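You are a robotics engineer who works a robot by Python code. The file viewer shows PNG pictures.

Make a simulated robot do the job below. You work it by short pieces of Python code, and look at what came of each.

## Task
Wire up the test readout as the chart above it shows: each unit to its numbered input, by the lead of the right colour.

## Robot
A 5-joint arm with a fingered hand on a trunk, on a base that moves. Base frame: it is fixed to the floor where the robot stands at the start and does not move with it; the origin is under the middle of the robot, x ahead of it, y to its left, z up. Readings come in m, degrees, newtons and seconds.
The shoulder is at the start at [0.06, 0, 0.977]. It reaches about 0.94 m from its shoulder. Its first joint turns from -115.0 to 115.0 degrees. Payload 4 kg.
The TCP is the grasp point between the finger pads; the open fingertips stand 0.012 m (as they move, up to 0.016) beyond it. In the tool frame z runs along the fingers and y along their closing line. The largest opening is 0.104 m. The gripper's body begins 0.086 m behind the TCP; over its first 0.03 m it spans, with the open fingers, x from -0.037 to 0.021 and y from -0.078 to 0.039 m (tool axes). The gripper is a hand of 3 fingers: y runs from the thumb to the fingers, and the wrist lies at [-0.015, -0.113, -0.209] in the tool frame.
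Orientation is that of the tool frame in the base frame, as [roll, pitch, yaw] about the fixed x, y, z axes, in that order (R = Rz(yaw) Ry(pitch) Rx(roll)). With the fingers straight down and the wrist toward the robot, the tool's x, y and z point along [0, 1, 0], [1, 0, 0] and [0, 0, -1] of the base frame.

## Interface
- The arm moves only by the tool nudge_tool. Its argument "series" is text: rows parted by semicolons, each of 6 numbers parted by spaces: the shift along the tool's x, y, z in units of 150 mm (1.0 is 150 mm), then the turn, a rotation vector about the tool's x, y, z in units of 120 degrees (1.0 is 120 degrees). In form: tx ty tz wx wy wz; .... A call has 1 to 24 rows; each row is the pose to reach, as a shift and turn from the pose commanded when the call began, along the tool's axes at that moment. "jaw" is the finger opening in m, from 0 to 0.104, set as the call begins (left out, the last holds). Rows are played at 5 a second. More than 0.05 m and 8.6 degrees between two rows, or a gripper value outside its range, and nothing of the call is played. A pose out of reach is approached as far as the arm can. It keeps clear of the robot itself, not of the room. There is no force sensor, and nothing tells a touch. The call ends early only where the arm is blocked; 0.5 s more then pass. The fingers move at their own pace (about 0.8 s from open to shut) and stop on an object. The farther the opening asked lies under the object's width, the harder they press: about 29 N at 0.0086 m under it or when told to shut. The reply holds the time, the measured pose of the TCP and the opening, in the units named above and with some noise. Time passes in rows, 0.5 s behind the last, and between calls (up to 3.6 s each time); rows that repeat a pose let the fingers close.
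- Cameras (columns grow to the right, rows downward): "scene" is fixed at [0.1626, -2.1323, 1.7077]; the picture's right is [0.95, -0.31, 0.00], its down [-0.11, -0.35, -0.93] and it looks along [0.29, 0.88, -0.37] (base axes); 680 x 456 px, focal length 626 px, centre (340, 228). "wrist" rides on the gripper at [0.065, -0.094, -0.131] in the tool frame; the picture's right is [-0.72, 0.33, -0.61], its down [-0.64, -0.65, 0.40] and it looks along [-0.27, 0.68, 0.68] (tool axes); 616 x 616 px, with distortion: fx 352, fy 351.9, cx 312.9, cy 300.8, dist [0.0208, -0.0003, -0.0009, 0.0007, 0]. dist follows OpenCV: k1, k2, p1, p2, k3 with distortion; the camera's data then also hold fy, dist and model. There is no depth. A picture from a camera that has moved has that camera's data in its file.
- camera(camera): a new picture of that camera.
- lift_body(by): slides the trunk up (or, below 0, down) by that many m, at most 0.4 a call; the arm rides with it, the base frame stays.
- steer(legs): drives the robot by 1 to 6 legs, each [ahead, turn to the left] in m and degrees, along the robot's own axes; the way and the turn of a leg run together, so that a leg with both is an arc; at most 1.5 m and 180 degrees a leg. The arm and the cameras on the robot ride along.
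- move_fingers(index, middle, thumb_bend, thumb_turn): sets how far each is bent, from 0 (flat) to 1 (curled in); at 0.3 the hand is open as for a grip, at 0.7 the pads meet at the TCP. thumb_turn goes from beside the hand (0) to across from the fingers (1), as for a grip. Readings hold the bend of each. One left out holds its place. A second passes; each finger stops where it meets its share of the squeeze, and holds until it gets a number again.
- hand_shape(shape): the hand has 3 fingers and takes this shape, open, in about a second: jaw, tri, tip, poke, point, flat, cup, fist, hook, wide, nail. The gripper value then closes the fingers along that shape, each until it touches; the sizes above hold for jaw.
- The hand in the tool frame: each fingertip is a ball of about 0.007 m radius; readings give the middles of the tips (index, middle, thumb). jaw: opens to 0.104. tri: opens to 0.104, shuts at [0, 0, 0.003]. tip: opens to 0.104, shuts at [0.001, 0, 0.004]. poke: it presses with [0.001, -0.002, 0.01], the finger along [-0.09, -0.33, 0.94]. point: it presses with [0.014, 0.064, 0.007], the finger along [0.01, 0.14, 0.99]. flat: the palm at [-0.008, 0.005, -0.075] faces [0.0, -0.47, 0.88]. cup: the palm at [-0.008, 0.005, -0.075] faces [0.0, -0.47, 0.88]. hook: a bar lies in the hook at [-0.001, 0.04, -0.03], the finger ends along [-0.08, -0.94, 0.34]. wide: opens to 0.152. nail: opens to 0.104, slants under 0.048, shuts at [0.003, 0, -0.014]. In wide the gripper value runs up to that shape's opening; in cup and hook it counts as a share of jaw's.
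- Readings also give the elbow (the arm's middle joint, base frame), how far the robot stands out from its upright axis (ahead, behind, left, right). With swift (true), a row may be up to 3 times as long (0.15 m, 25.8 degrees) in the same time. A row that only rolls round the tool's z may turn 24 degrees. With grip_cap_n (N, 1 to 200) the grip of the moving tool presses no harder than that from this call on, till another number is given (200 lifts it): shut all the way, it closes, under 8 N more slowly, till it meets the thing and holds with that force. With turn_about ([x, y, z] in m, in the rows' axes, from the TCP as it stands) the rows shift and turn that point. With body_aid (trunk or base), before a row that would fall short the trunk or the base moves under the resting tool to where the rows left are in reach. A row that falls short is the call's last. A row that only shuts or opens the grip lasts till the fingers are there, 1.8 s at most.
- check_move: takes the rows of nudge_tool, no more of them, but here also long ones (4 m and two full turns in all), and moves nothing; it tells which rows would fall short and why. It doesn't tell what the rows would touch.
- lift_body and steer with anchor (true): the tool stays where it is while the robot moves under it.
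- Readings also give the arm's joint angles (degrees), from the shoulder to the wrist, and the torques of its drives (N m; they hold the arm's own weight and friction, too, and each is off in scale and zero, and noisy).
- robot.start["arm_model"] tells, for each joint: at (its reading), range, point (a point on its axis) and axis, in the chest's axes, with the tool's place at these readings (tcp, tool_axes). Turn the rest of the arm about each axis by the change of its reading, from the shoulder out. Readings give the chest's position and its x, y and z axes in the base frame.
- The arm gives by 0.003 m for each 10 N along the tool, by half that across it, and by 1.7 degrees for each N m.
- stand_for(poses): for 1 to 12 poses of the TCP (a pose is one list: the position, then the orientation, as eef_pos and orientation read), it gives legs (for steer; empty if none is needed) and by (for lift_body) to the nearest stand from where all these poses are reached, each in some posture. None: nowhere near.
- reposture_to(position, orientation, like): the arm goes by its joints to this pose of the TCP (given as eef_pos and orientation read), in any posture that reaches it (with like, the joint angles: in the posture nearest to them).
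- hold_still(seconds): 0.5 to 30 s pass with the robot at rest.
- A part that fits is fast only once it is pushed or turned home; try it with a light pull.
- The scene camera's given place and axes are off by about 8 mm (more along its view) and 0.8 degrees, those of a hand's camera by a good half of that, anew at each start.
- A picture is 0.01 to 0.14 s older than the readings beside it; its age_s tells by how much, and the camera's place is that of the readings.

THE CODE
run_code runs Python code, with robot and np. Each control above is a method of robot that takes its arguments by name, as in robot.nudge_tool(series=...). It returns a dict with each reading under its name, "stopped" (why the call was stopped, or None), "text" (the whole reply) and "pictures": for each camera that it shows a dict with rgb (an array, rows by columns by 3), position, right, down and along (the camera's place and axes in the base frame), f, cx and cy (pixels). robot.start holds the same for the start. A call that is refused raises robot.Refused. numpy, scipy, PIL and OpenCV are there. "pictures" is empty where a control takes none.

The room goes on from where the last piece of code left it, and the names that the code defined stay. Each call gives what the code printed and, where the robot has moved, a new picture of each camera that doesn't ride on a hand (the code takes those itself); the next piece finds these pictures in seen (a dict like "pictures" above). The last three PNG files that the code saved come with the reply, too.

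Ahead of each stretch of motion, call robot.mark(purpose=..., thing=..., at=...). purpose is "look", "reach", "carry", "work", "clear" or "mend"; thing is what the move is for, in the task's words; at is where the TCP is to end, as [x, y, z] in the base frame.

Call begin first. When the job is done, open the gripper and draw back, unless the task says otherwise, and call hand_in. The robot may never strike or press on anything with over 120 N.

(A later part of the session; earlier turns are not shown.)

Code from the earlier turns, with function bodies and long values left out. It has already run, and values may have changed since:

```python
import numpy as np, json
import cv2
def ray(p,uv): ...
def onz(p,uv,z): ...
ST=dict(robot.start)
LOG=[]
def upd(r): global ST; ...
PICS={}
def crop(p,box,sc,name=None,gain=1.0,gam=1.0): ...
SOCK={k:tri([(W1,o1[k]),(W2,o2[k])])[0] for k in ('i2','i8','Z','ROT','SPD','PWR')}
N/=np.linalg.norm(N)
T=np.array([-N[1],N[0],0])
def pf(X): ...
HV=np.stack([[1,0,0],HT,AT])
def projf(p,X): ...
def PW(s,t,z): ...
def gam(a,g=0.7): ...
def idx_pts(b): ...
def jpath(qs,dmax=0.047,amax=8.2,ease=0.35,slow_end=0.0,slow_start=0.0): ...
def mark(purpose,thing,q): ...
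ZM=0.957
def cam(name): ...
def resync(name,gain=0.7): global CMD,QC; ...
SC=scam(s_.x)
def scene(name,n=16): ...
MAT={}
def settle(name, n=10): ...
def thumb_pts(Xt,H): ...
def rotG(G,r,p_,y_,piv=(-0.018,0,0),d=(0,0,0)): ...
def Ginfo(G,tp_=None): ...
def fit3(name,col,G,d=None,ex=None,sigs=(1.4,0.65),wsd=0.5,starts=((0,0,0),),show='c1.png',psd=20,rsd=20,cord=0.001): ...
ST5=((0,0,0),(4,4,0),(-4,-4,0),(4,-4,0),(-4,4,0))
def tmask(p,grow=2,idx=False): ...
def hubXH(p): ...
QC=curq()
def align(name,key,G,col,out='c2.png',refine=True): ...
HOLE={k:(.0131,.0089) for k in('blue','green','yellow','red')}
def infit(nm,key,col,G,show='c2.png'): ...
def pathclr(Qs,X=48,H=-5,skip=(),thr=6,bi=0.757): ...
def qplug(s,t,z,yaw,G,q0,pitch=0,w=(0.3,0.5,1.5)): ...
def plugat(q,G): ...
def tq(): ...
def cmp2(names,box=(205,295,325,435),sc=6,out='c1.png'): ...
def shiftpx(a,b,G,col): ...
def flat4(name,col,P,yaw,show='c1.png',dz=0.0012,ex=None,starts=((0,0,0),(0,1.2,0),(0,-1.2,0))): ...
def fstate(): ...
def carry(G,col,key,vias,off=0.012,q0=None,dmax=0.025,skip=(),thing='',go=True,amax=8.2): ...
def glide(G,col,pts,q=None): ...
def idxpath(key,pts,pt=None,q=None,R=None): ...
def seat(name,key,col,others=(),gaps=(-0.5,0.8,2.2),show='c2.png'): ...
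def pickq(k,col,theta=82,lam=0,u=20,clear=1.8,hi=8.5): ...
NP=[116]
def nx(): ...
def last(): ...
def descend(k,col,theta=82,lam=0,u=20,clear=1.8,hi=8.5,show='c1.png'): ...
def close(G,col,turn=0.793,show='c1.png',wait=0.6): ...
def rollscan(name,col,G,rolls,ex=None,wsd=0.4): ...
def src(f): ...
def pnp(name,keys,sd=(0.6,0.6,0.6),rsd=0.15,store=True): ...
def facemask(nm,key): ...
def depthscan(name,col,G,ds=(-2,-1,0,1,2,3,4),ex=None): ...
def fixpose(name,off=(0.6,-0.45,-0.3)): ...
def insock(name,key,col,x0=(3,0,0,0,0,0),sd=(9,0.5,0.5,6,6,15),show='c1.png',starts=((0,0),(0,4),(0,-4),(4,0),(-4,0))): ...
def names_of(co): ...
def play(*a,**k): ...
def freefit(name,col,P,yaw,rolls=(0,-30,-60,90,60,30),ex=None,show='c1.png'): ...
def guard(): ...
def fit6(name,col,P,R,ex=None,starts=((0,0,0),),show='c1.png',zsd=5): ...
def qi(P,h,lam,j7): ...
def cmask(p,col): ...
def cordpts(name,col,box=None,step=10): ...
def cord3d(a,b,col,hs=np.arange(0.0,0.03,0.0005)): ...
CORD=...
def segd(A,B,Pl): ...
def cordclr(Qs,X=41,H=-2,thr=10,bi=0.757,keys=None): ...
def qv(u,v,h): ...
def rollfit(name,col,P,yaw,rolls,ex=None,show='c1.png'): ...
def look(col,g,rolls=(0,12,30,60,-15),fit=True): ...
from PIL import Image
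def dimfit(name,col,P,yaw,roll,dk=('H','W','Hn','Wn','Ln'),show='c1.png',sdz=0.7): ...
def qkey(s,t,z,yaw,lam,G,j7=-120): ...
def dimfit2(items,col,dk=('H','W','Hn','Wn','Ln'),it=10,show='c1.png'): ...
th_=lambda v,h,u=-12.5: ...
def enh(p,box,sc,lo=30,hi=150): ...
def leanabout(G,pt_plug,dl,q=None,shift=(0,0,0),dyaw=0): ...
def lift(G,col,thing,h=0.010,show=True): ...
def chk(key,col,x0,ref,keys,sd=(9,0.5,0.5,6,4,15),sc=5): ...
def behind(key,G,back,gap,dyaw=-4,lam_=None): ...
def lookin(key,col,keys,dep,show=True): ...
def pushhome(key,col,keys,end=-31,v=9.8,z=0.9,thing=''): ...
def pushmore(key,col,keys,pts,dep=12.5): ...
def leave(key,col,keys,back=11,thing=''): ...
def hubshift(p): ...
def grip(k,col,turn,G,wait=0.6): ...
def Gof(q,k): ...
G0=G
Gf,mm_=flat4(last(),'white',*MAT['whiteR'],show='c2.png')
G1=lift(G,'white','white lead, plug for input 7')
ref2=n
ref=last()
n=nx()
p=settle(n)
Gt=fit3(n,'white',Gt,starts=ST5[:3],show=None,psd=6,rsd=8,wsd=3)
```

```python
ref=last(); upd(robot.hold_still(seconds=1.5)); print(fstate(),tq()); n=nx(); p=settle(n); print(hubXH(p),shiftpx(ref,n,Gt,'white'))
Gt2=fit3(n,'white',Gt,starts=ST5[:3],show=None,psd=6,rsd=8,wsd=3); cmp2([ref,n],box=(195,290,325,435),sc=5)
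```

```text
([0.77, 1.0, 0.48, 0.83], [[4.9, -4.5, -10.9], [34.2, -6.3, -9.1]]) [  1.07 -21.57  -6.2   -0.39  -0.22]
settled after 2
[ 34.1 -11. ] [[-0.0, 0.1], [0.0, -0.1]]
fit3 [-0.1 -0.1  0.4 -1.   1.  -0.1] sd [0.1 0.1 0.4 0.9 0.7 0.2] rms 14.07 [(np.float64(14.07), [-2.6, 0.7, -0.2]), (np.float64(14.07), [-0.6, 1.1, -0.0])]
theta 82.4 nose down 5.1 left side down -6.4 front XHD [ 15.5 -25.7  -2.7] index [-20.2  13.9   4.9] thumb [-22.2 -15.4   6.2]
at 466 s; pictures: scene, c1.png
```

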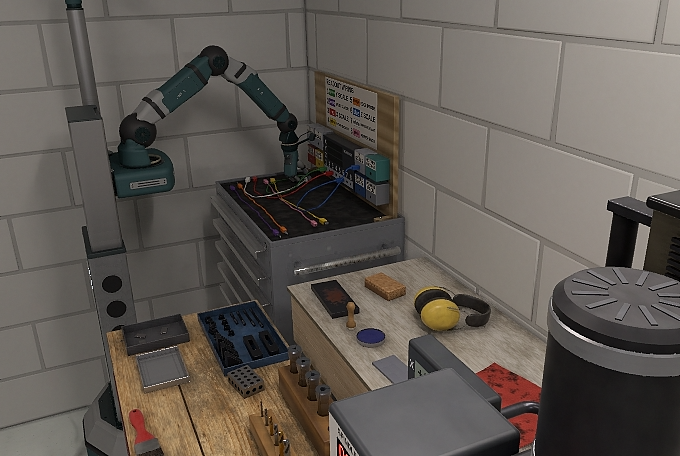

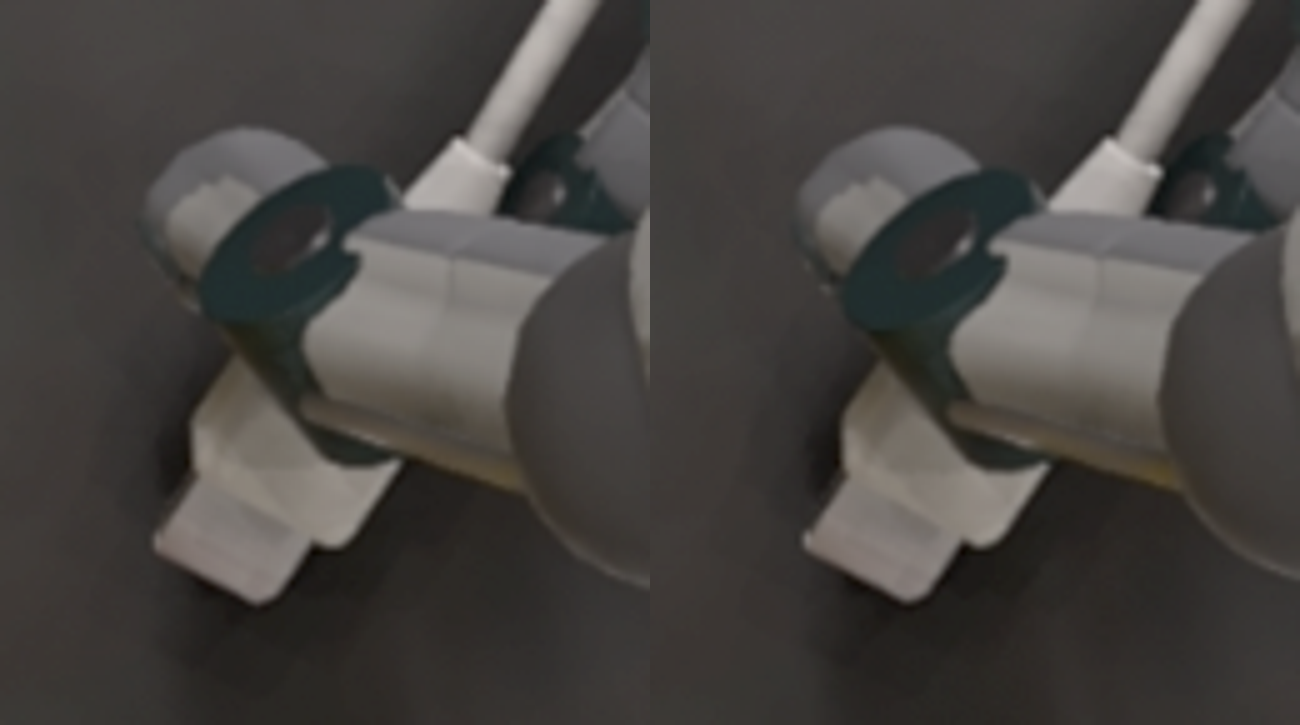

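```python
print(ST['time_s'], last(), fstate())
G=fit3(last(),'white',rotG(Gt2,-3.4,0,0),starts=ST5[:1],show=None,psd=1.5,rsd=0.3,wsd=1)
for k_,v_ in CORD.items(): print(k_,np.array([pf(x) for x in v_]).round(3).tolist())
sc_=scene('sA'); crop(sc_,(205,120,405,250),6,'c1.png',gam=0.7)
resync(last())
qs=[QC]
for v in [(-.085,.02,1.035,40),(-.16,-.04,1.075,22),(-.26,-.19,1.06,-5),(-.305,-.335,1.02,-20)]:
    q,e=qplug(*v,G,qs[-1]); qs.append(q); print(v,q.round(1),e)
Qs=jpath(qs,dmax=0.025,slow_start=0.008,slow_end=0.008); print(len(Qs),pathclr(Qs,34,-6,skip=('whiteR',),thr=12),cordclr(Qs,34,-6,thr=20))
```

```text
465.6 w240 ([0.77, 1.0, 0.48, 0.83], [[4.9, -4.5, -10.9], [34.2, -6.3, -9.1]])
fit3 [ 0.  -0.1  0.1  0.   0.3 -0.2] sd [0.1 0.1 0.3 0.2 0.5 0.2] rms 13.99 []
theta 82.6 nose down 5.4 left side down -3.1 front XHD [ 15.6 -25.7  -2.7] index [-20.3  13.7   5.6] thumb [-22.2 -15.6   5.2]
blue i6 [[-0.037, -0.19, 1.03], [-0.065, -0.186, 1.025], [-0.096, -0.181, 1.014], [-0.114, -0.176, 1.005], [-0.131, -0.176, 0.996], [-0.154, -0.185, 0.986], [-0.167, -0.193, 0.977], [-0.184, -0.208, 0.966]]
red i3 [[-0.037, -0.097, 1.03], [-0.07, -0.097, 1.025], [-0.1, -0.097, 1.012], [-0.14, -0.097, 0.988], [-0.18, -0.097, 0.965]]
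green i1 [[-0.037, -0.035, 1.03], [-0.07, -0.035, 1.025], [-0.1, -0.035, 1.012], [-0.14, -0.035, 0.988], [-0.18, -0.035, 0.966]]
(-0.085, 0.02, 1.035, 40) [ -7.3  35.5 104.2  34.  154.8] [-0.3  0.1 -0. ]
(-0.16, -0.04, 1.075, 22) [ -3.5  21.4 119.8  32.9 169.1] [ 1.2 -0.1  0. ]
(-0.26, -0.19, 1.06, -5) [ 16.3  14.3 134.6  25.9 170.8] [1.6 0.5 5.5]
(-0.305, -0.335, 1.02, -20) [ 36.1  24.  129.5  20.8 170.8] [ 1.4 -0.1  0.7]
22 [] [(14.9, 'idx3', 'green i1', 0), (17.0, 'palmI', 'green i1', 0)]
at 466 s; pictures: c1.png
```

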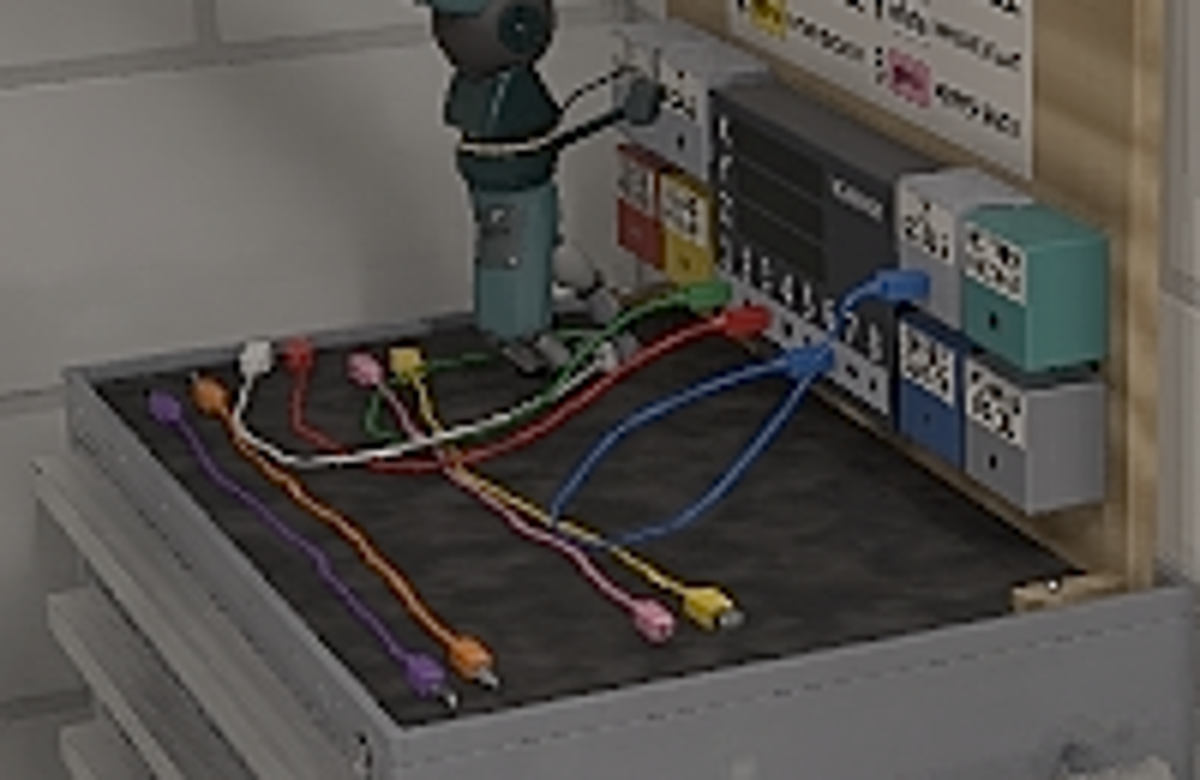

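```python
ref=last(); mark('carry','white lead, plug for input 7',qs[-1]); play(Qs); n=nx(); p=settle(n); print(fstate(),hubXH(p),shiftpx(ref,n,G,'white'))
cmp2([ref,n],box=(195,290,325,435),sc=4,out='c2.png'); sc_=scene('sB'); crop(sc_,(205,120,405,250),6,'c1.png',gam=0.7); Image.fromarray(p['rgb']).save('c3.png')
```

```text
t 470.4 rows 22 stopped None | err mm [ 0.3 -0.  -1.4] deg [0.01 0.01 0.11] | q [ 36.1  24.1 129.6  20.6 170.7] gap 0.0147
([0.77, 1.0, 0.48, 0.83], [[4.4, -3.2, -11.8], [34.1, -6.1, -9.0]]) [ 33.9 -10.8] [[0.3, -0.4], [-0.2, 0.1]]
at 470 s; pictures: scene, c2.png, c1.png, c3.png
```

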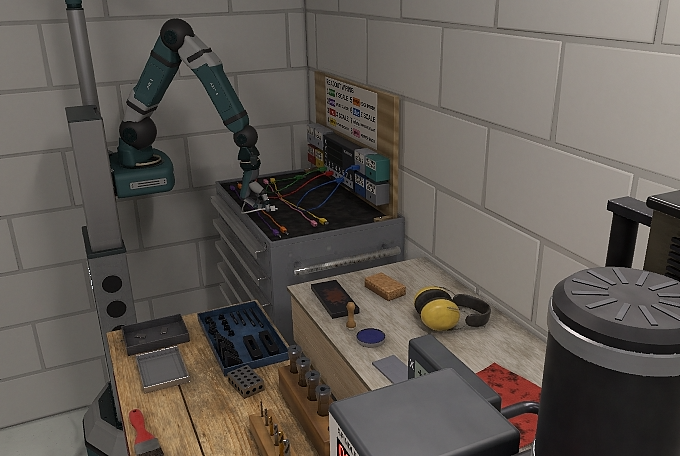

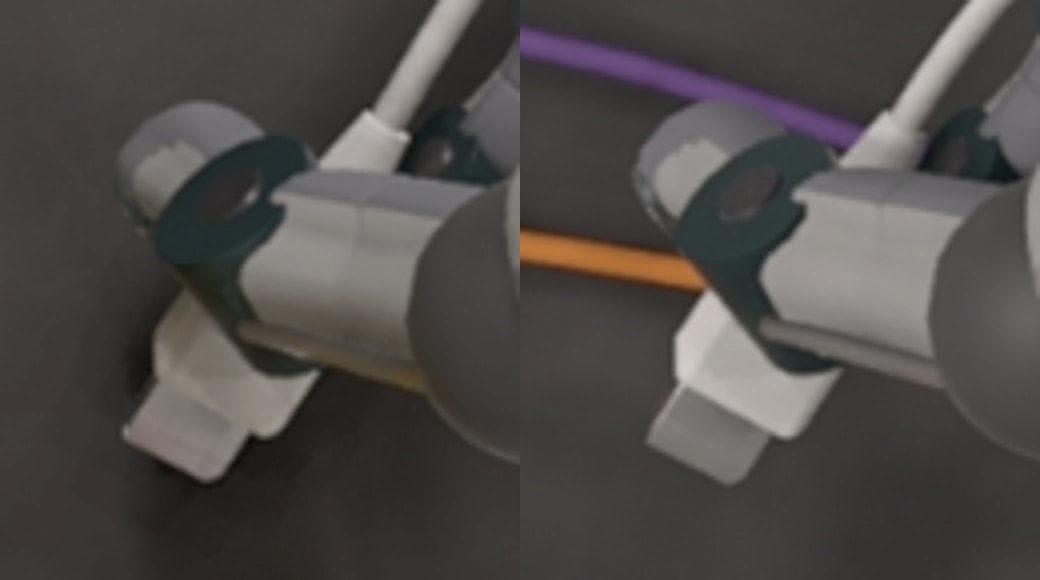

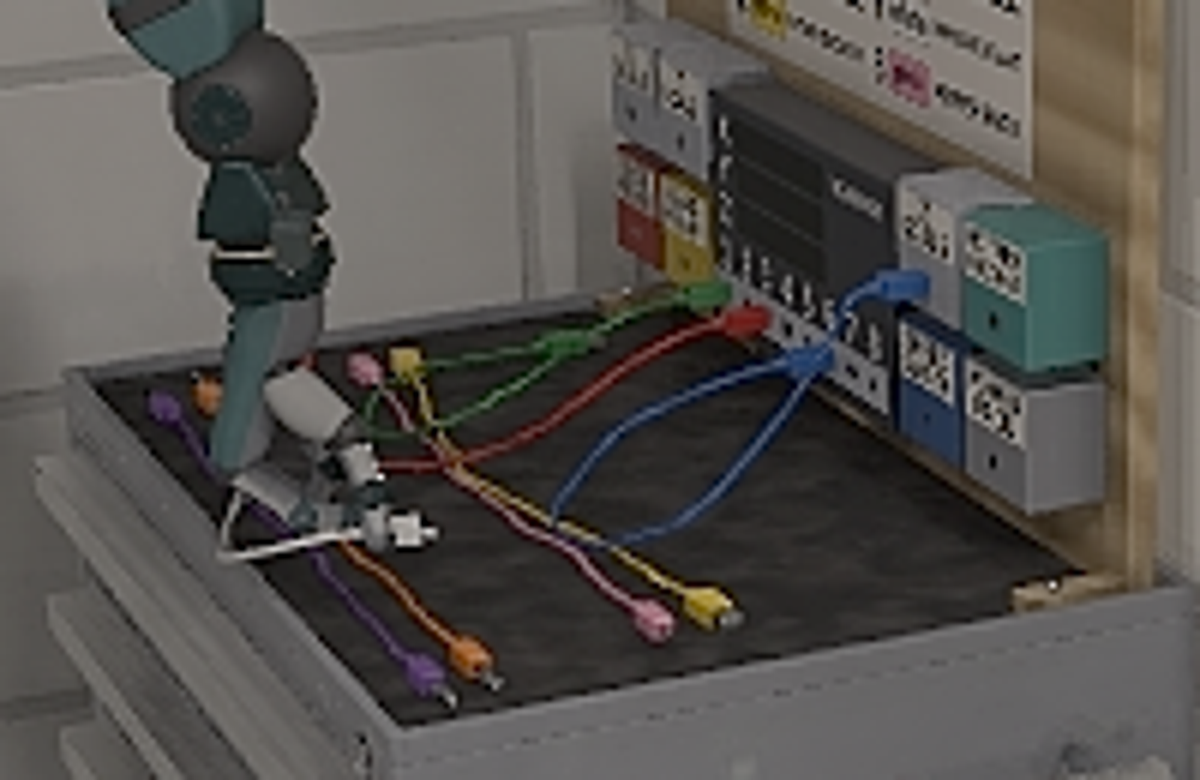

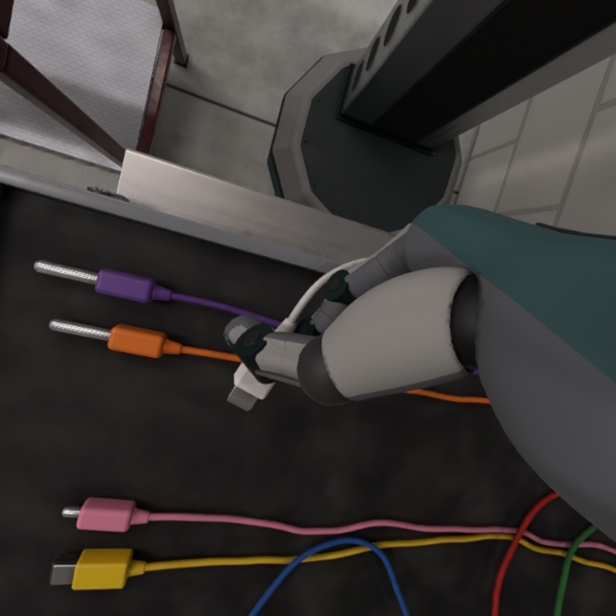

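```python
n=last(); Gb=fit3(n,'white',G,starts=ST5[:3],show='c2.png',psd=5,rsd=5,wsd=2)
# blue cord's leg up to Z, from the scene picture and the wrist picture
c=cam(n); 
for uv in [(250,612),(290,565),(340,540),(385,565),(408,612)]: print(uv,[pf(onz(c,uv,ZM+h_))[:2].round(3).tolist() for h_ in (0.005,0.02,0.04)])
SCB=dict(SC); 
for uv in [(560,520),(610,545),(680,520),(740,460),(790,390),(830,330),(850,300),(880,288)]:
    u=(205+uv[0]/6,120+uv[1]/6); o,v=ray(SCB,u)
    print(uv,[pf(o+v*((tt-pf(o)[1])/(v@T))).round(3).tolist() for tt in (-.22,-.27,-.32)])
for k_,col,g in (('yellowR','yellow',0),):
    flat4(n,col,*MAT[k_],show=None)
```

```text
fit3 [ 0.6  0.8 -1.7 -0.7 -1.   1.7] sd [0.1 0.1 0.4 0.5 0.6 0.2] rms 13.29 [(np.float64(13.3), [-0.8, -0.8, 1.8]), (np.float64(13.3), [-0.4, -0.6, 1.8])]
theta 80.9 nose down 4.3 left side down -2.5 front XHD [ 14.2 -26.   -1.3] index [-21.7  13.7   8.3] thumb [-23.3 -16.2   6.6]
(250, 612) [[-0.133, -0.286], [-0.149, -0.291], [-0.171, -0.298]]
(290, 565) [[-0.168, -0.268], [-0.182, -0.274], [-0.201, -0.282]]
(340, 540) [[-0.189, -0.237], [-0.202, -0.246], [-0.218, -0.257]]
(385, 565) [[-0.173, -0.197], [-0.187, -0.208], [-0.205, -0.223]]
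(408, 612) [[-0.137, -0.167], [-0.153, -0.18], [-0.174, -0.198]]
(560, 520) [[-0.183, -0.22, 0.963], [-0.201, -0.27, 0.982], [-0.219, -0.32, 1.002]]
(610, 545) [[-0.153, -0.22, 0.943], [-0.172, -0.27, 0.963], [-0.191, -0.32, 0.982]]
(680, 520) [[-0.108, -0.22, 0.951], [-0.129, -0.27, 0.971], [-0.149, -0.32, 0.99]]
(740, 460) [[-0.07, -0.22, 0.982], [-0.091, -0.27, 1.001], [-0.112, -0.32, 1.02]]
(790, 390) [[-0.037, -0.22, 1.021], [-0.059, -0.27, 1.038], [-0.081, -0.32, 1.056]]
(830, 330) [[-0.011, -0.22, 1.054], [-0.034, -0.27, 1.07], [-0.056, -0.32, 1.087]]
(850, 300) [[0.002, -0.22, 1.07], [-0.021, -0.27, 1.086], [-0.044, -0.32, 1.103]]
(880, 288) [[0.022, -0.22, 1.075], [-0.002, -0.27, 1.091], [-0.026, -0.32, 1.107]]
flat [-0.1607 -0.3963] yaw -86.3 moved [-1.1 -1.2] -0.1 rms 8.9
theta 149.9 nose down 3.6 left side down 4.4 front XHD [   5.7 -176.3   63.5] index [ -92.5 -153.9   57.9] thumb [ -65.3 -166.2   55.8]
at 470 s; pictures: c2.png
```

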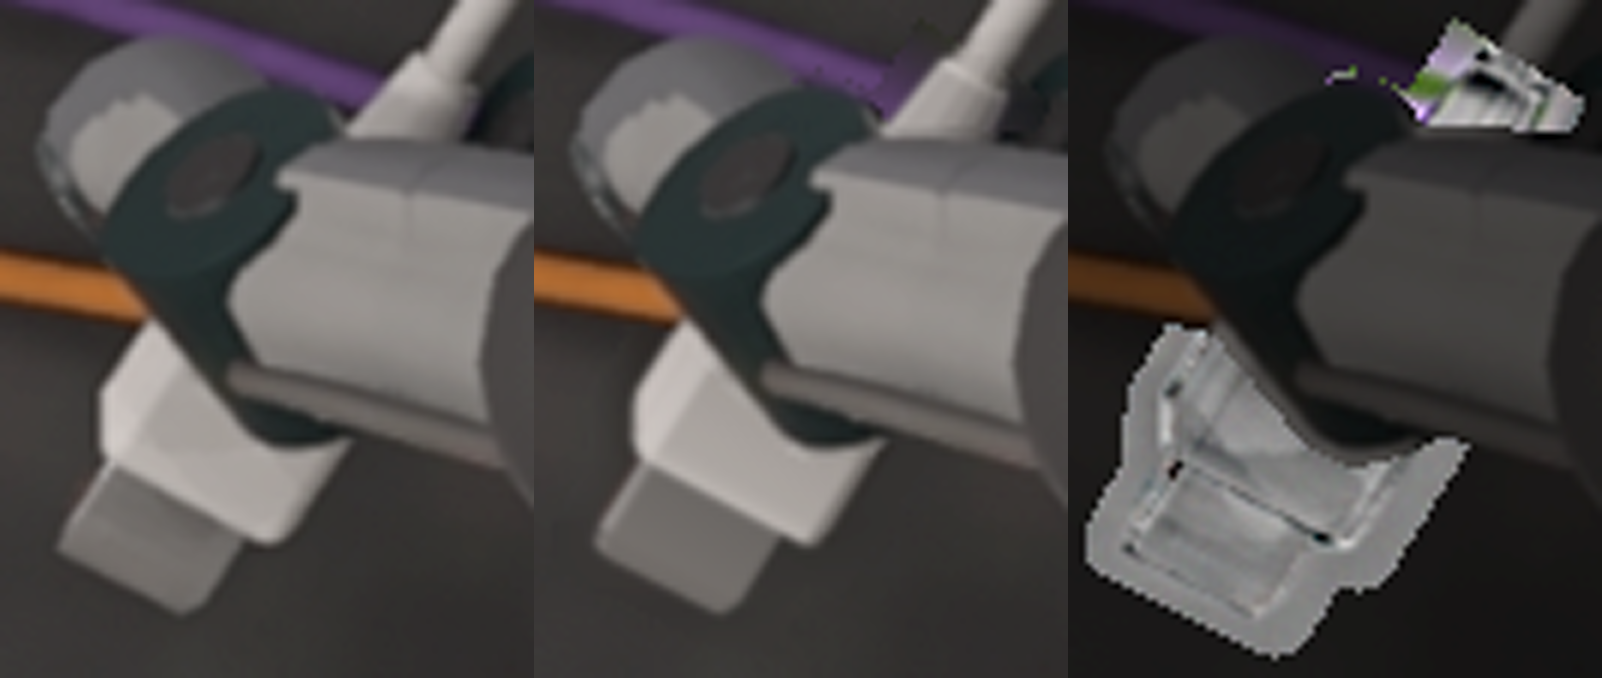

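```python
CORD['blue Z']=np.array([PW(*a) for a in [(-.037,-.321,1.11),(-.047,-.321,1.103),(-.058,-.32,1.087),(-.078,-.318,1.055),(-.105,-.31,1.015),(-.14,-.295,.98),(-.165,-.275,.968),(-.19,-.24,.965)]])
G=rotG(Gb,0,0,-0.5,d=(-0.2,-0.3,0.7)); Ginfo(G); resync(last())
Qs=carry(G,'white','i7',[(-.235,-.265,1.05,-6),(-.13,-.224,1.055,2),(-.055,-.2225,1.036,4)],off=0.010,skip=('whiteR',),go=False)
print(cordclr(Qs,34,-6,thr=14,bi=0.77),plugat(Qs[-1],G))
```

```text
theta 81.4 nose down 4.3 left side down -2.4 front XHD [ 14.7 -26.   -2. ] index [-21.6  13.9   7.6] thumb [-23.  -16.    5.9]
(-0.235, -0.265, 1.05, -6) [ 24.4  21.9 124.4  29.  170.4] [ 1.  -0.1  0. ]
(-0.13, -0.224, 1.055, 2) [ 16.   31.1 107.1  37.1 170.8] [ 1.  -0.1  0. ]
(-0.055, -0.2225, 1.036, 4) [ 14.   42.5  90.2  42.7 170.8] [ 1.  -0.1  0. ]
i7 [ 13.2  48.2  80.4  46.9 170.8] [1.1 0.1 4.8]
15 []
[(4.7, 'mid3', 'blue i6', 14), (5.5, 'mid2', 'blue i6', 14), (12.0, 'idx1', 'blue i6', 14)] (array([-0.0186, -0.2216,  1.0299]), array([4.8, 0. , 1.1]))
at 470 s; pictures: none, as the robot has not moved
```

```python
ref=last(); mark('carry','white lead, plug for input 7',Qs[-1]); play(Qs); n=nx(); p=settle(n); print(fstate(),hubXH(p),shiftpx(ref,n,G,'white'))
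Image.fromarray(gam(p['rgb'],0.7)).save('c3.png'); sc_=scene('sC'); crop(sc_,(205,120,405,250),6,'c1.png',gam=0.7)
for k in ('i4','i5','i7','i8','SPD','PWR'): print(k,projf(cam(n),SOCK[k]).round(0))
```

```text
t 473.7 rows 15 stopped None | err mm [ 0.  -1.6  1.1] deg [0.01 0.08 0.09] | q [ 13.3  48.1  80.3  47.2 170.6] gap 0.0147
settled after 2
([0.77, 1.0, 0.48, 0.83], [[4.4, -3.2, -11.8], [34.1, -6.1, -9.0]]) [ 33.8 -10.8] [[0.1, -0.3], [-0.2, 0.3]]
i4 [[371. 511.]]
i5 [[326. 484.]]
i7 [[226. 422.]]
i8 [[167. 387.]]
SPD [[ 11. 293.]]
PWR [[-262.  132.]]
at 474 s; pictures: scene, c3.png, c1.png
```

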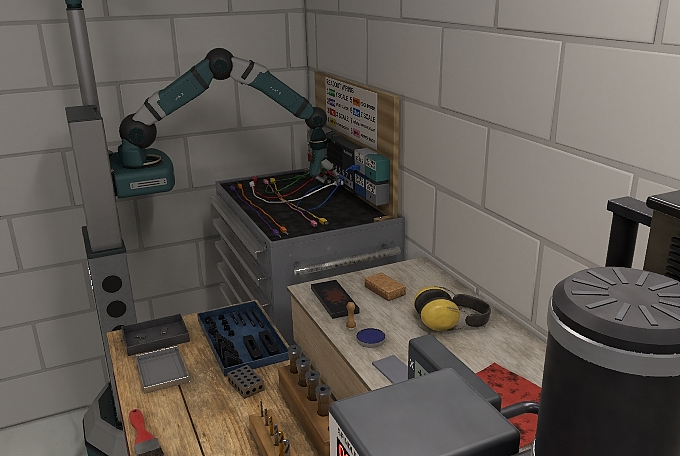

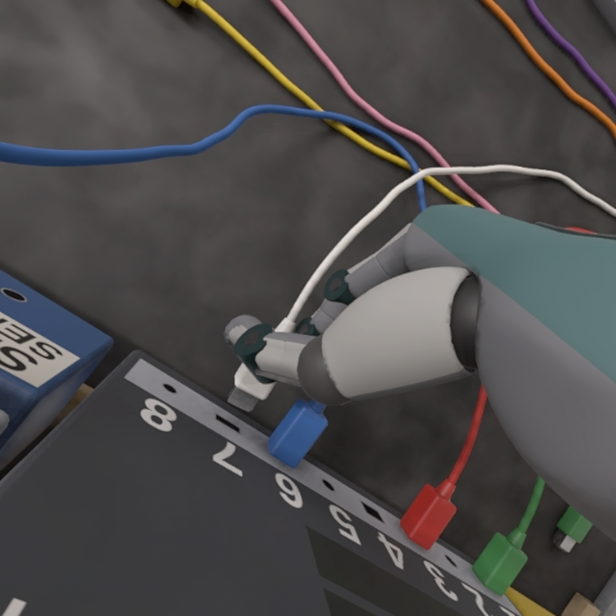

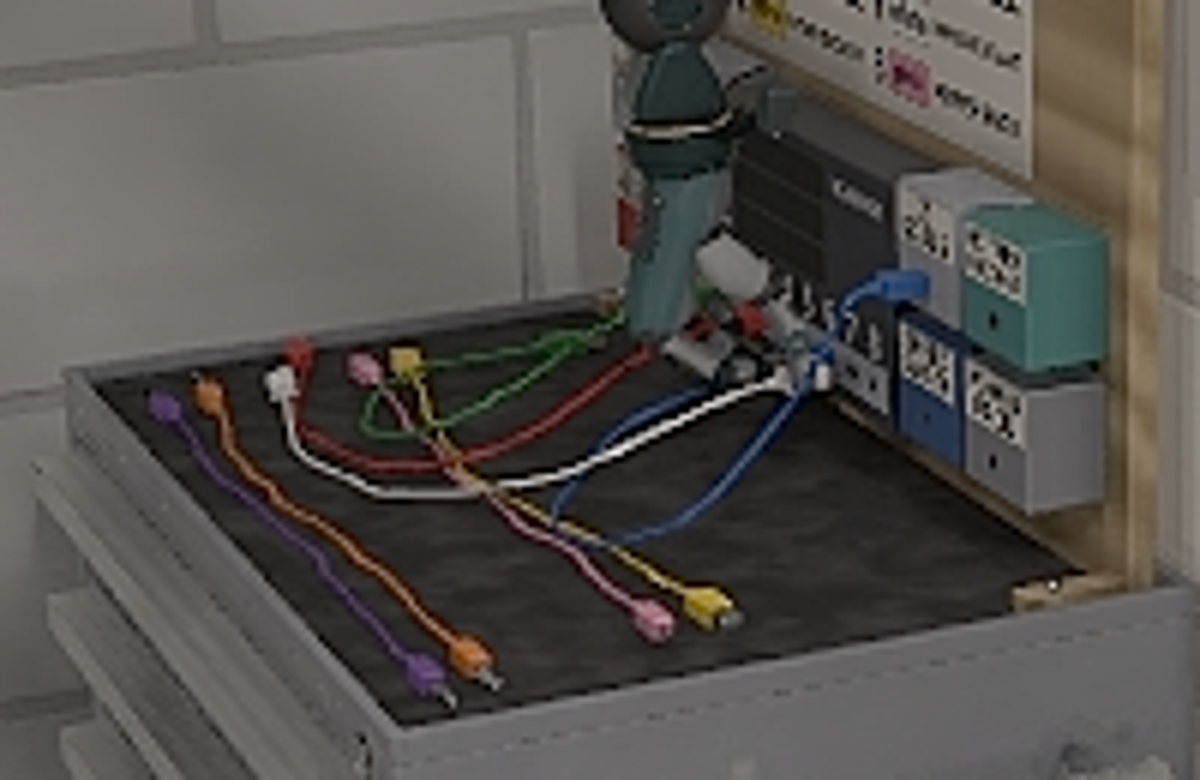

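```python
KEYS=['i4','i5','i8','SPD']; n=last(); pnp(n,KEYS+['i7']); Gi=infit(n,'i7','white',G,show='c2.png'); align(n,'i7',G,'white','c1.png'); print(HOLE)
```

```text
pnp [ 0.06 -0.99 -0.16  0.09  0.02  0.02] res px [-0.01  0.07  0.14 -0.11 -0.05 -0.01  0.04  0.01 -0.15  0.02]
fit3 [ 0.   0.2 -0.   0.1 -0.8  1.9] sd [0.1 0.1 0.3 0.5 0.6 0.2] rms 13.53 []
theta 79.5 nose down 3.4 left side down -2.7 front XHD [ 13.9 -25.9  -2.3] index [-21.   13.8   7.7] thumb [-23.4 -16.    6.1]
tip - socket (s,t,z) mm [-10.   -0.8   0.9] plug ypr [ 6.7 -0.7  1.4]
tip - socket (s,t,z) mm [-9.9 -2.   0.5] plug ypr [4.9 0.2 1.2]
{'blue': (0.0131, 0.0089), 'green': (0.0131, 0.0089), 'yellow': (0.0131, 0.0089), 'red': (0.0131, 0.0089), 'white': (0.0137, 0.0055), 'pink': (0.0065, 0.0065), 'orange': (0.0073, 0.0073), 'purple': (0.0073, 0.0073)}
at 474 s; pictures: c2.png, c1.png
```

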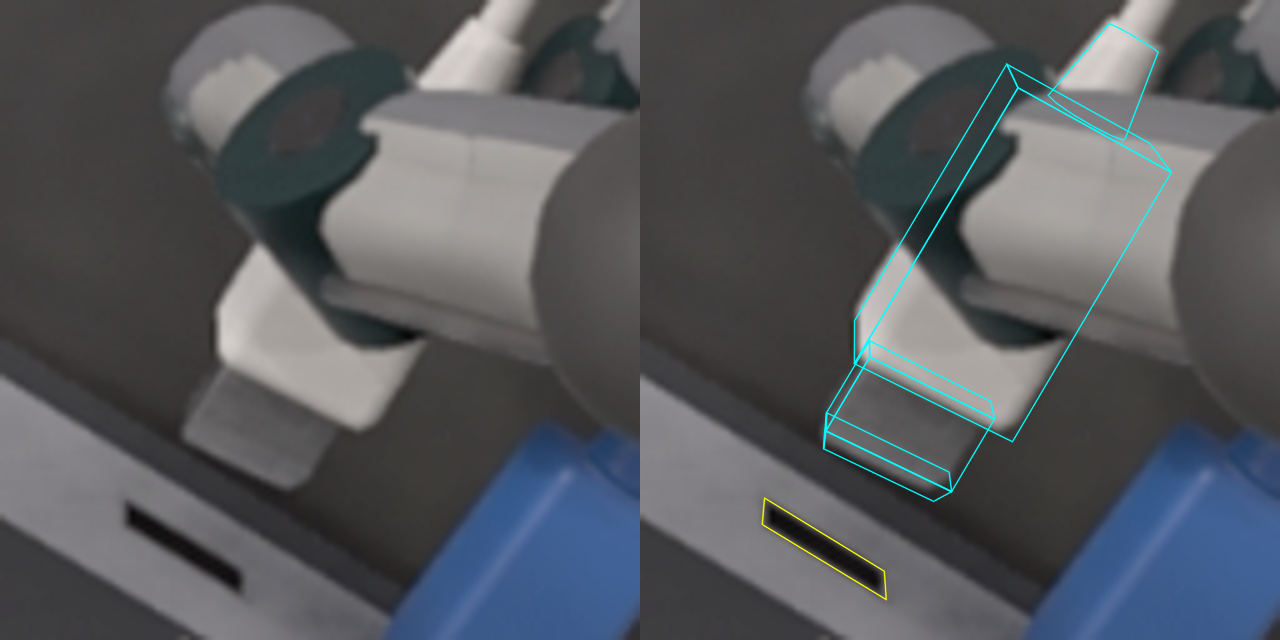

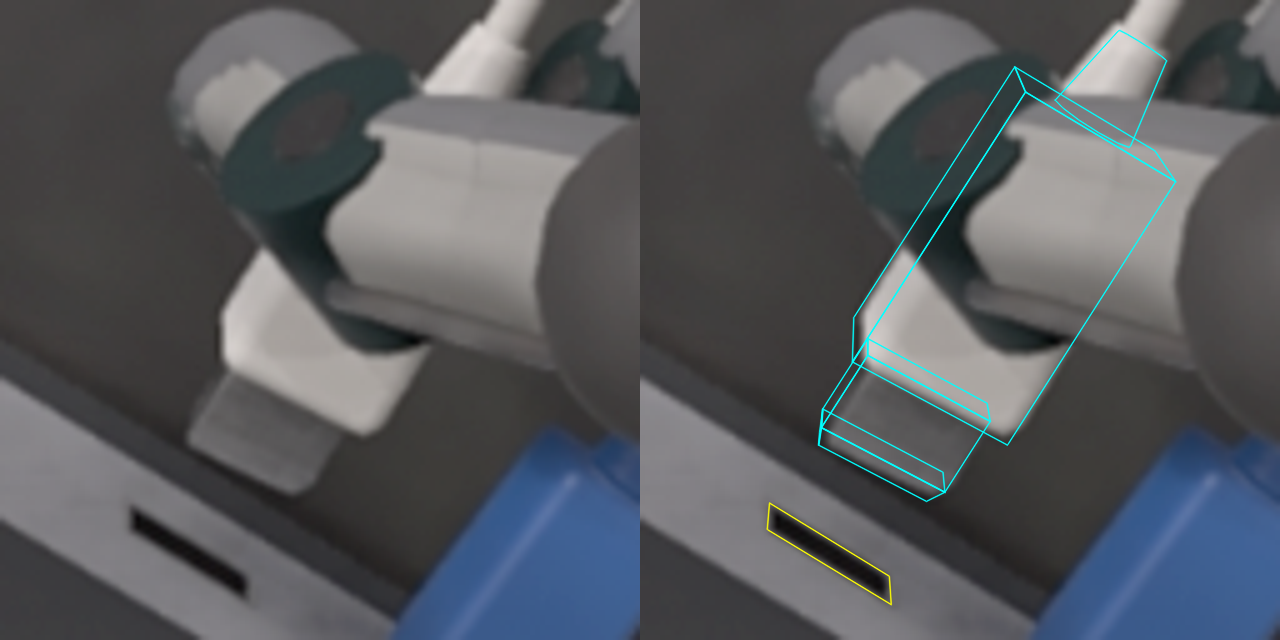

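```python
print(last())
for nm,G_ in (('w235',G0),('w236',Gf)):
    print(nm); Ginfo(G_,np.array(PICS[nm]['st']['fingertips'])); fit3(nm,'white',G_,show=None,wsd=5,psd=5,rsd=5)
for nm in ('w240','w241'):
    print(nm); fit3(nm,'white',Gi,show=None,wsd=5,psd=5,rsd=5)
n=last(); c=cam(n); ex=tmask(PICS[n],1); S=SOCK['i7']
Q=np.array([S+a*T+[0,0,b] for a,b in((-.04,-.024),(.04,-.024),(.04,.06),(-.04,.06))]); M=np.zeros((616,616),np.uint8); cv2.fillPoly(M,[np.round(projf(c,Q)).astype(np.int32)],1)
Gx=fit3(n,'white',Gi,ex=ex|M,show='c1.png',wsd=5,psd=5,rsd=5); align(n,'i7',Gx,'white','c2.png')
v=S-c['position']; print('ray',[v@N,v@T,v[2]]/np.linalg.norm(v),np.linalg.norm(v))
```

```text
w242
w235
theta 80.3 nose down 2.3 left side down -1.9 front XHD [ 18.  -24.   -2.5] index [-19.6  16.6   2.2] thumb [-22.8 -18.5   4.9]
fit3 [ 0.   0.1 -0.7  0.2 -2.3 -0.4] sd [0.1 0.1 0.3 0.6 0.8 0.2] rms 13.84 []
theta 80.7 nose down 0.0 left side down -2.1 front XHD [ 18.1 -24.1  -2.5] index [-19.6  16.6   2.9] thumb [-22.5 -18.6   5.9]
w236
theta 86.0 nose down 2.6 left side down -1.7 front XHD [ 16.5 -22.2  -2.2] index [-21.   14.2   1.9] thumb [-20.3 -16.5   2. ]
fit3 [-0.   0.3 -0.8  5.9 -1.7 -0.1] sd [0.1 0.1 0.4 0.9 0.7 0.3] rms 14.21 []
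theta 86.1 nose down 0.9 left side down -7.6 front XHD [ 16.2 -22.1  -2. ] index [-21.   14.2   1.3] thumb [-20.1 -16.4   4.6]
w240
fit3 [-0.4 -0.6  0.9  1.9  1.7 -3. ] sd [0.1 0.1 0.4 0.8 0.7 0.2] rms 14.01 []
theta 82.4 nose down 5.3 left side down -4.4 front XHD [ 15.5 -25.7  -2.6] index [-20.3  13.8   5.4] thumb [-22.2 -15.6   5.7]
w241
fit3 [ 0.2  0.  -0.5  0.1  1.5 -1.2] sd [0.1 0.1 0.4 0.5 0.6 0.2] rms 13.35 []
theta 80.7 nose down 4.9 left side down -2.8 front XHD [ 14.2 -26.   -1.3] index [-21.7  13.8   8.1] thumb [-23.4 -16.1   6.5]
fit3 [ 0.   0.  -0.2  0.  -0.1 -0. ] sd [0.1 0.1 0.4 0.6 0.7 0.2] rms 13.54 []
theta 79.5 nose down 3.4 left side down -2.7 front XHD [ 13.8 -25.9  -2.1] index [-21.1  13.8   7.9] thumb [-23.5 -16.    6.3]
tip - socket (s,t,z) mm [-9.9 -0.8  0.7] plug ypr [ 6.7 -0.7  1.4]
ray [ 0.3511  0.2594 -0.8997] 0.17775793144217844
at 474 s; pictures: c1.png, c2.png
```

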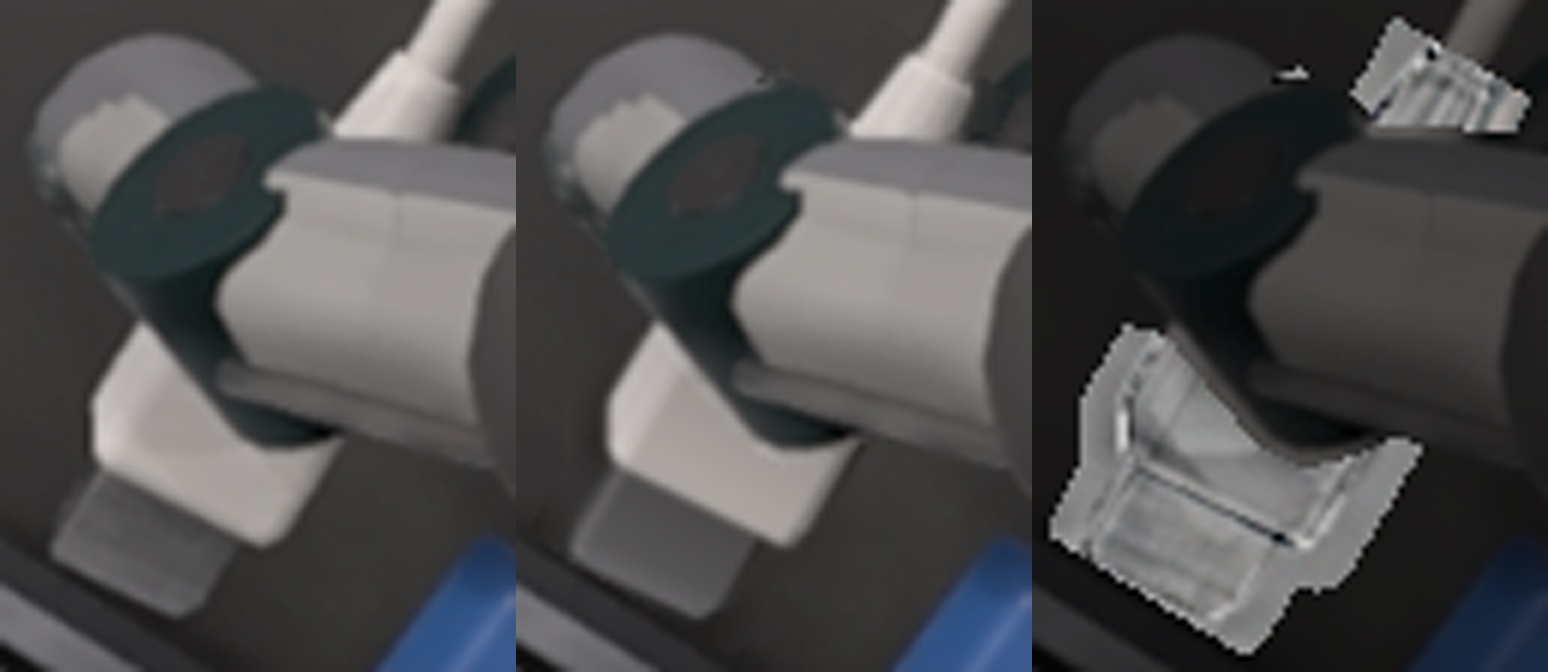

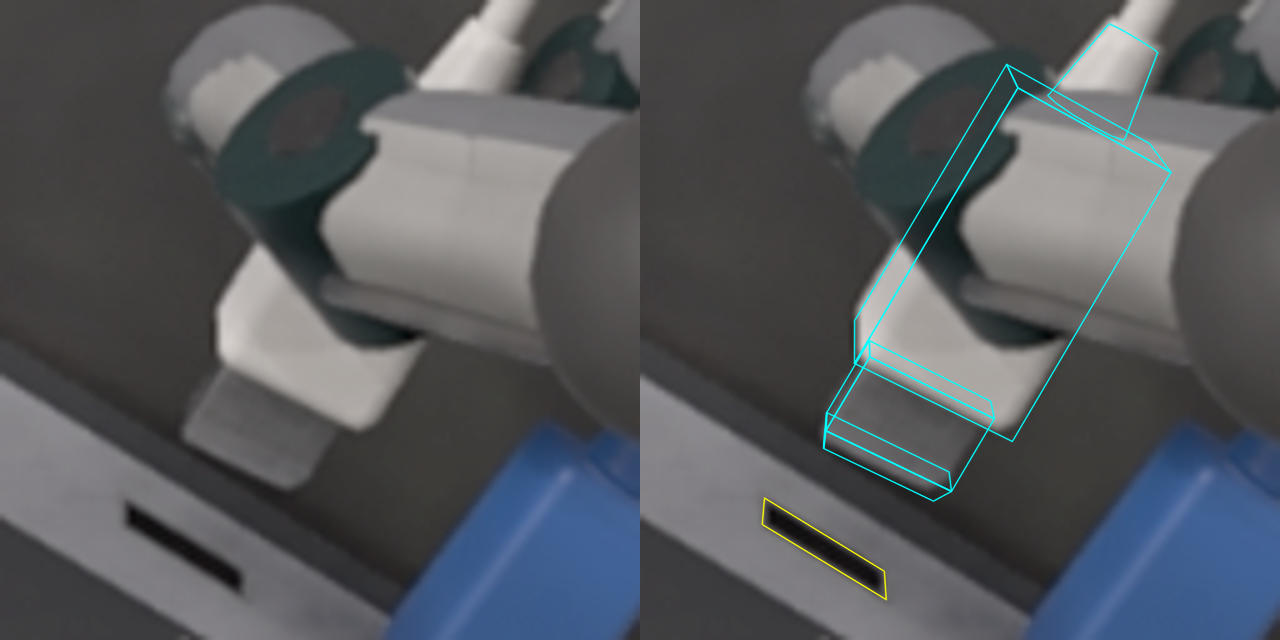

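```python
G=Gx; ref=last()
Qs=glide(G,'white',[(4,0.6,-0.3),(7.5,0.7,-0.4),(9.5,0.7,-0.4),(11,0.8,-0.4),(12.4,0.9,-0.4)]); print(Qs[-1].round(1))
mark('work','white lead, plug into input 7',Qs[-1]); play(Qs)
G2,x=chk('i7','white',(2,0,0,1,1,6),ref,KEYS); print(shiftpx(ref,last(),G,'white')); align(last(),'i7',G,'white','c2.png')
```

```text
[ 12.9  50.1  76.8  48.6 170.8]
t 475.2 rows 5 stopped None | err mm [-0.8 -1.2  1.2] deg [ 0.   -0.02  0.13] | q [ 13.   49.8  77.1  48.6 170.5] gap 0.0147
settled after 4
pnp [ 0.6  -0.25 -0.1   0.08  0.01 -0.04] res px [-0.09  0.04  0.12 -0.01 -0.12 -0.04  0.05  0.03]
[  0.97 -22.75  -8.04  -0.64  -0.23] axial 1.5 N ([0.77, 1.0, 0.68, 0.83], [[4.4, -3.2, -11.8], [34.1, -6.1, -9.0]]) [ 33.9 -10.2]
insock depth,t,z,roll,pitch,yaw [ 0.8 -0.  -0.1  1.1 -0.3  5.8] rms 17.32 [(573, [0.8, -0.0, -0.0, 0.7, 0.1, 6.0]), (903, [0.8, -0.0, -0.2, 1.5, 0.5, 6.0])]
theta 80.7 nose down 3.9 left side down -2.5 front XHD [ 14.4 -24.6  -1.2] index [-20.2  13.7   8.7] thumb [-21.9 -16.1   7. ]
[[-0.9, 0.2], [-1.3, -0.4]]
tip - socket (s,t,z) mm [2.  0.8 0.9] plug ypr [ 7.  -0.9  1.3]
at 475 s; pictures: scene, c1.png, c2.png
```

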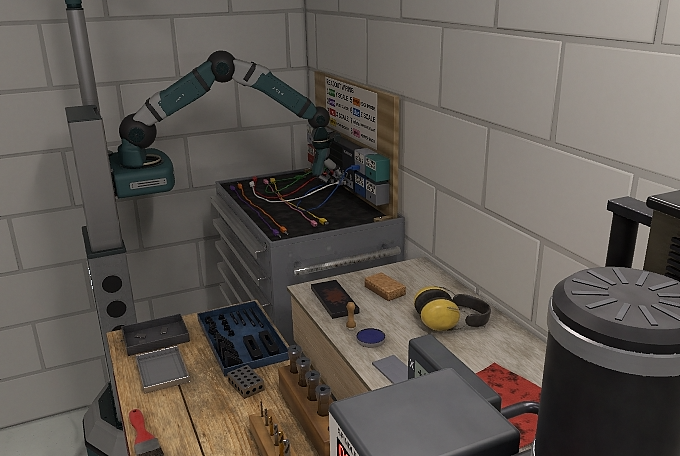

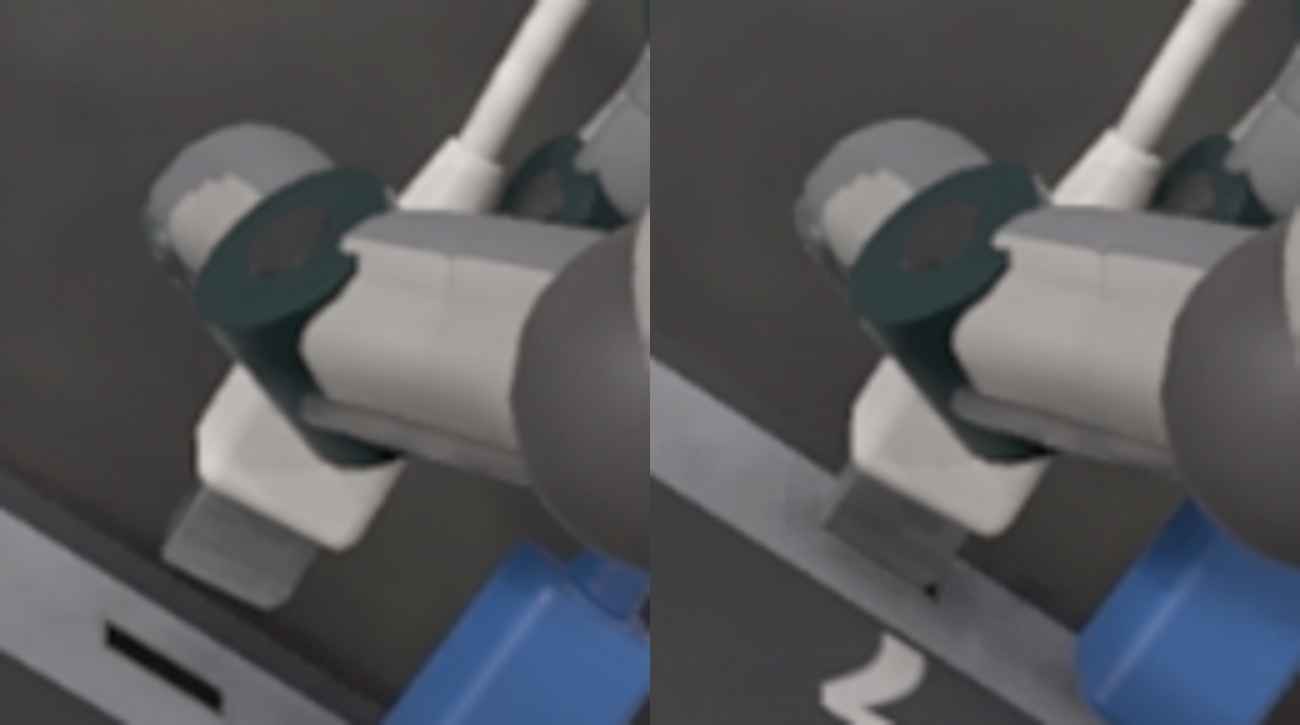

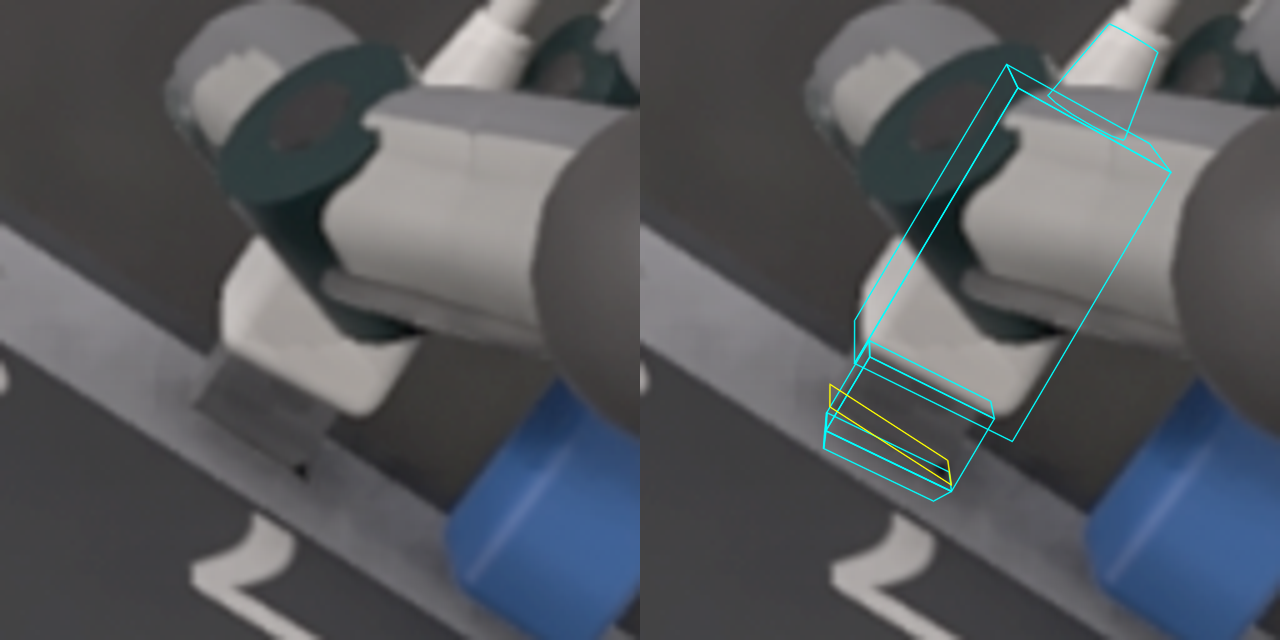

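```python
ref=last()
Qs=glide(G,'white',[(0.7,-0.5,-0.3),(1.4,0.2,-0.5),(2.0,-0.5,-0.5),(2.6,0.4,-0.5),(3.0,0.0,-0.5)]); play(Qs)
G2,x=chk('i7','white',x,ref,KEYS); print(shiftpx(ref,last(),G2,'white'))
```

```text
t 476.2 rows 5 stopped None | err mm [-1.5 -1.   1.8] deg [ 0.   -0.07  0.03] | q [ 12.9  50.2  76.5  48.7 170.7] gap 0.0147
settled after 7
pnp [ 0.14 -0.73 -0.4   0.11  0.03  0.01] res px [-0.04  0.06  0.1  -0.06 -0.15 -0.06  0.05  0.04]
[  0.29 -23.35  -7.98  -0.87  -0.32] axial 2.5 N ([0.77, 1.0, 0.68, 0.83], [[4.4, -3.2, -11.8], [34.2, -5.5, -7.3]]) [34.  -9.7]
insock depth,t,z,roll,pitch,yaw [ 1.4  0.1 -0.1  1.5 -0.9  6.7] rms 18.14 [(621, [1.5, 0.1, -0.2, 1.7, -0.6, 6.7]), (1049, [1.4, 0.1, -0.1, 1.0, -0.2, 6.8])]
theta 79.9 nose down 3.4 left side down -2.9 front XHD [ 14.5 -23.4  -1.9] index [-18.6  13.9   8.1] thumb [-21.3 -16.    4.9]
[[-1.2, -0.2], [-1.3, 0.2]]
at 476 s; pictures: scene, c1.png
```

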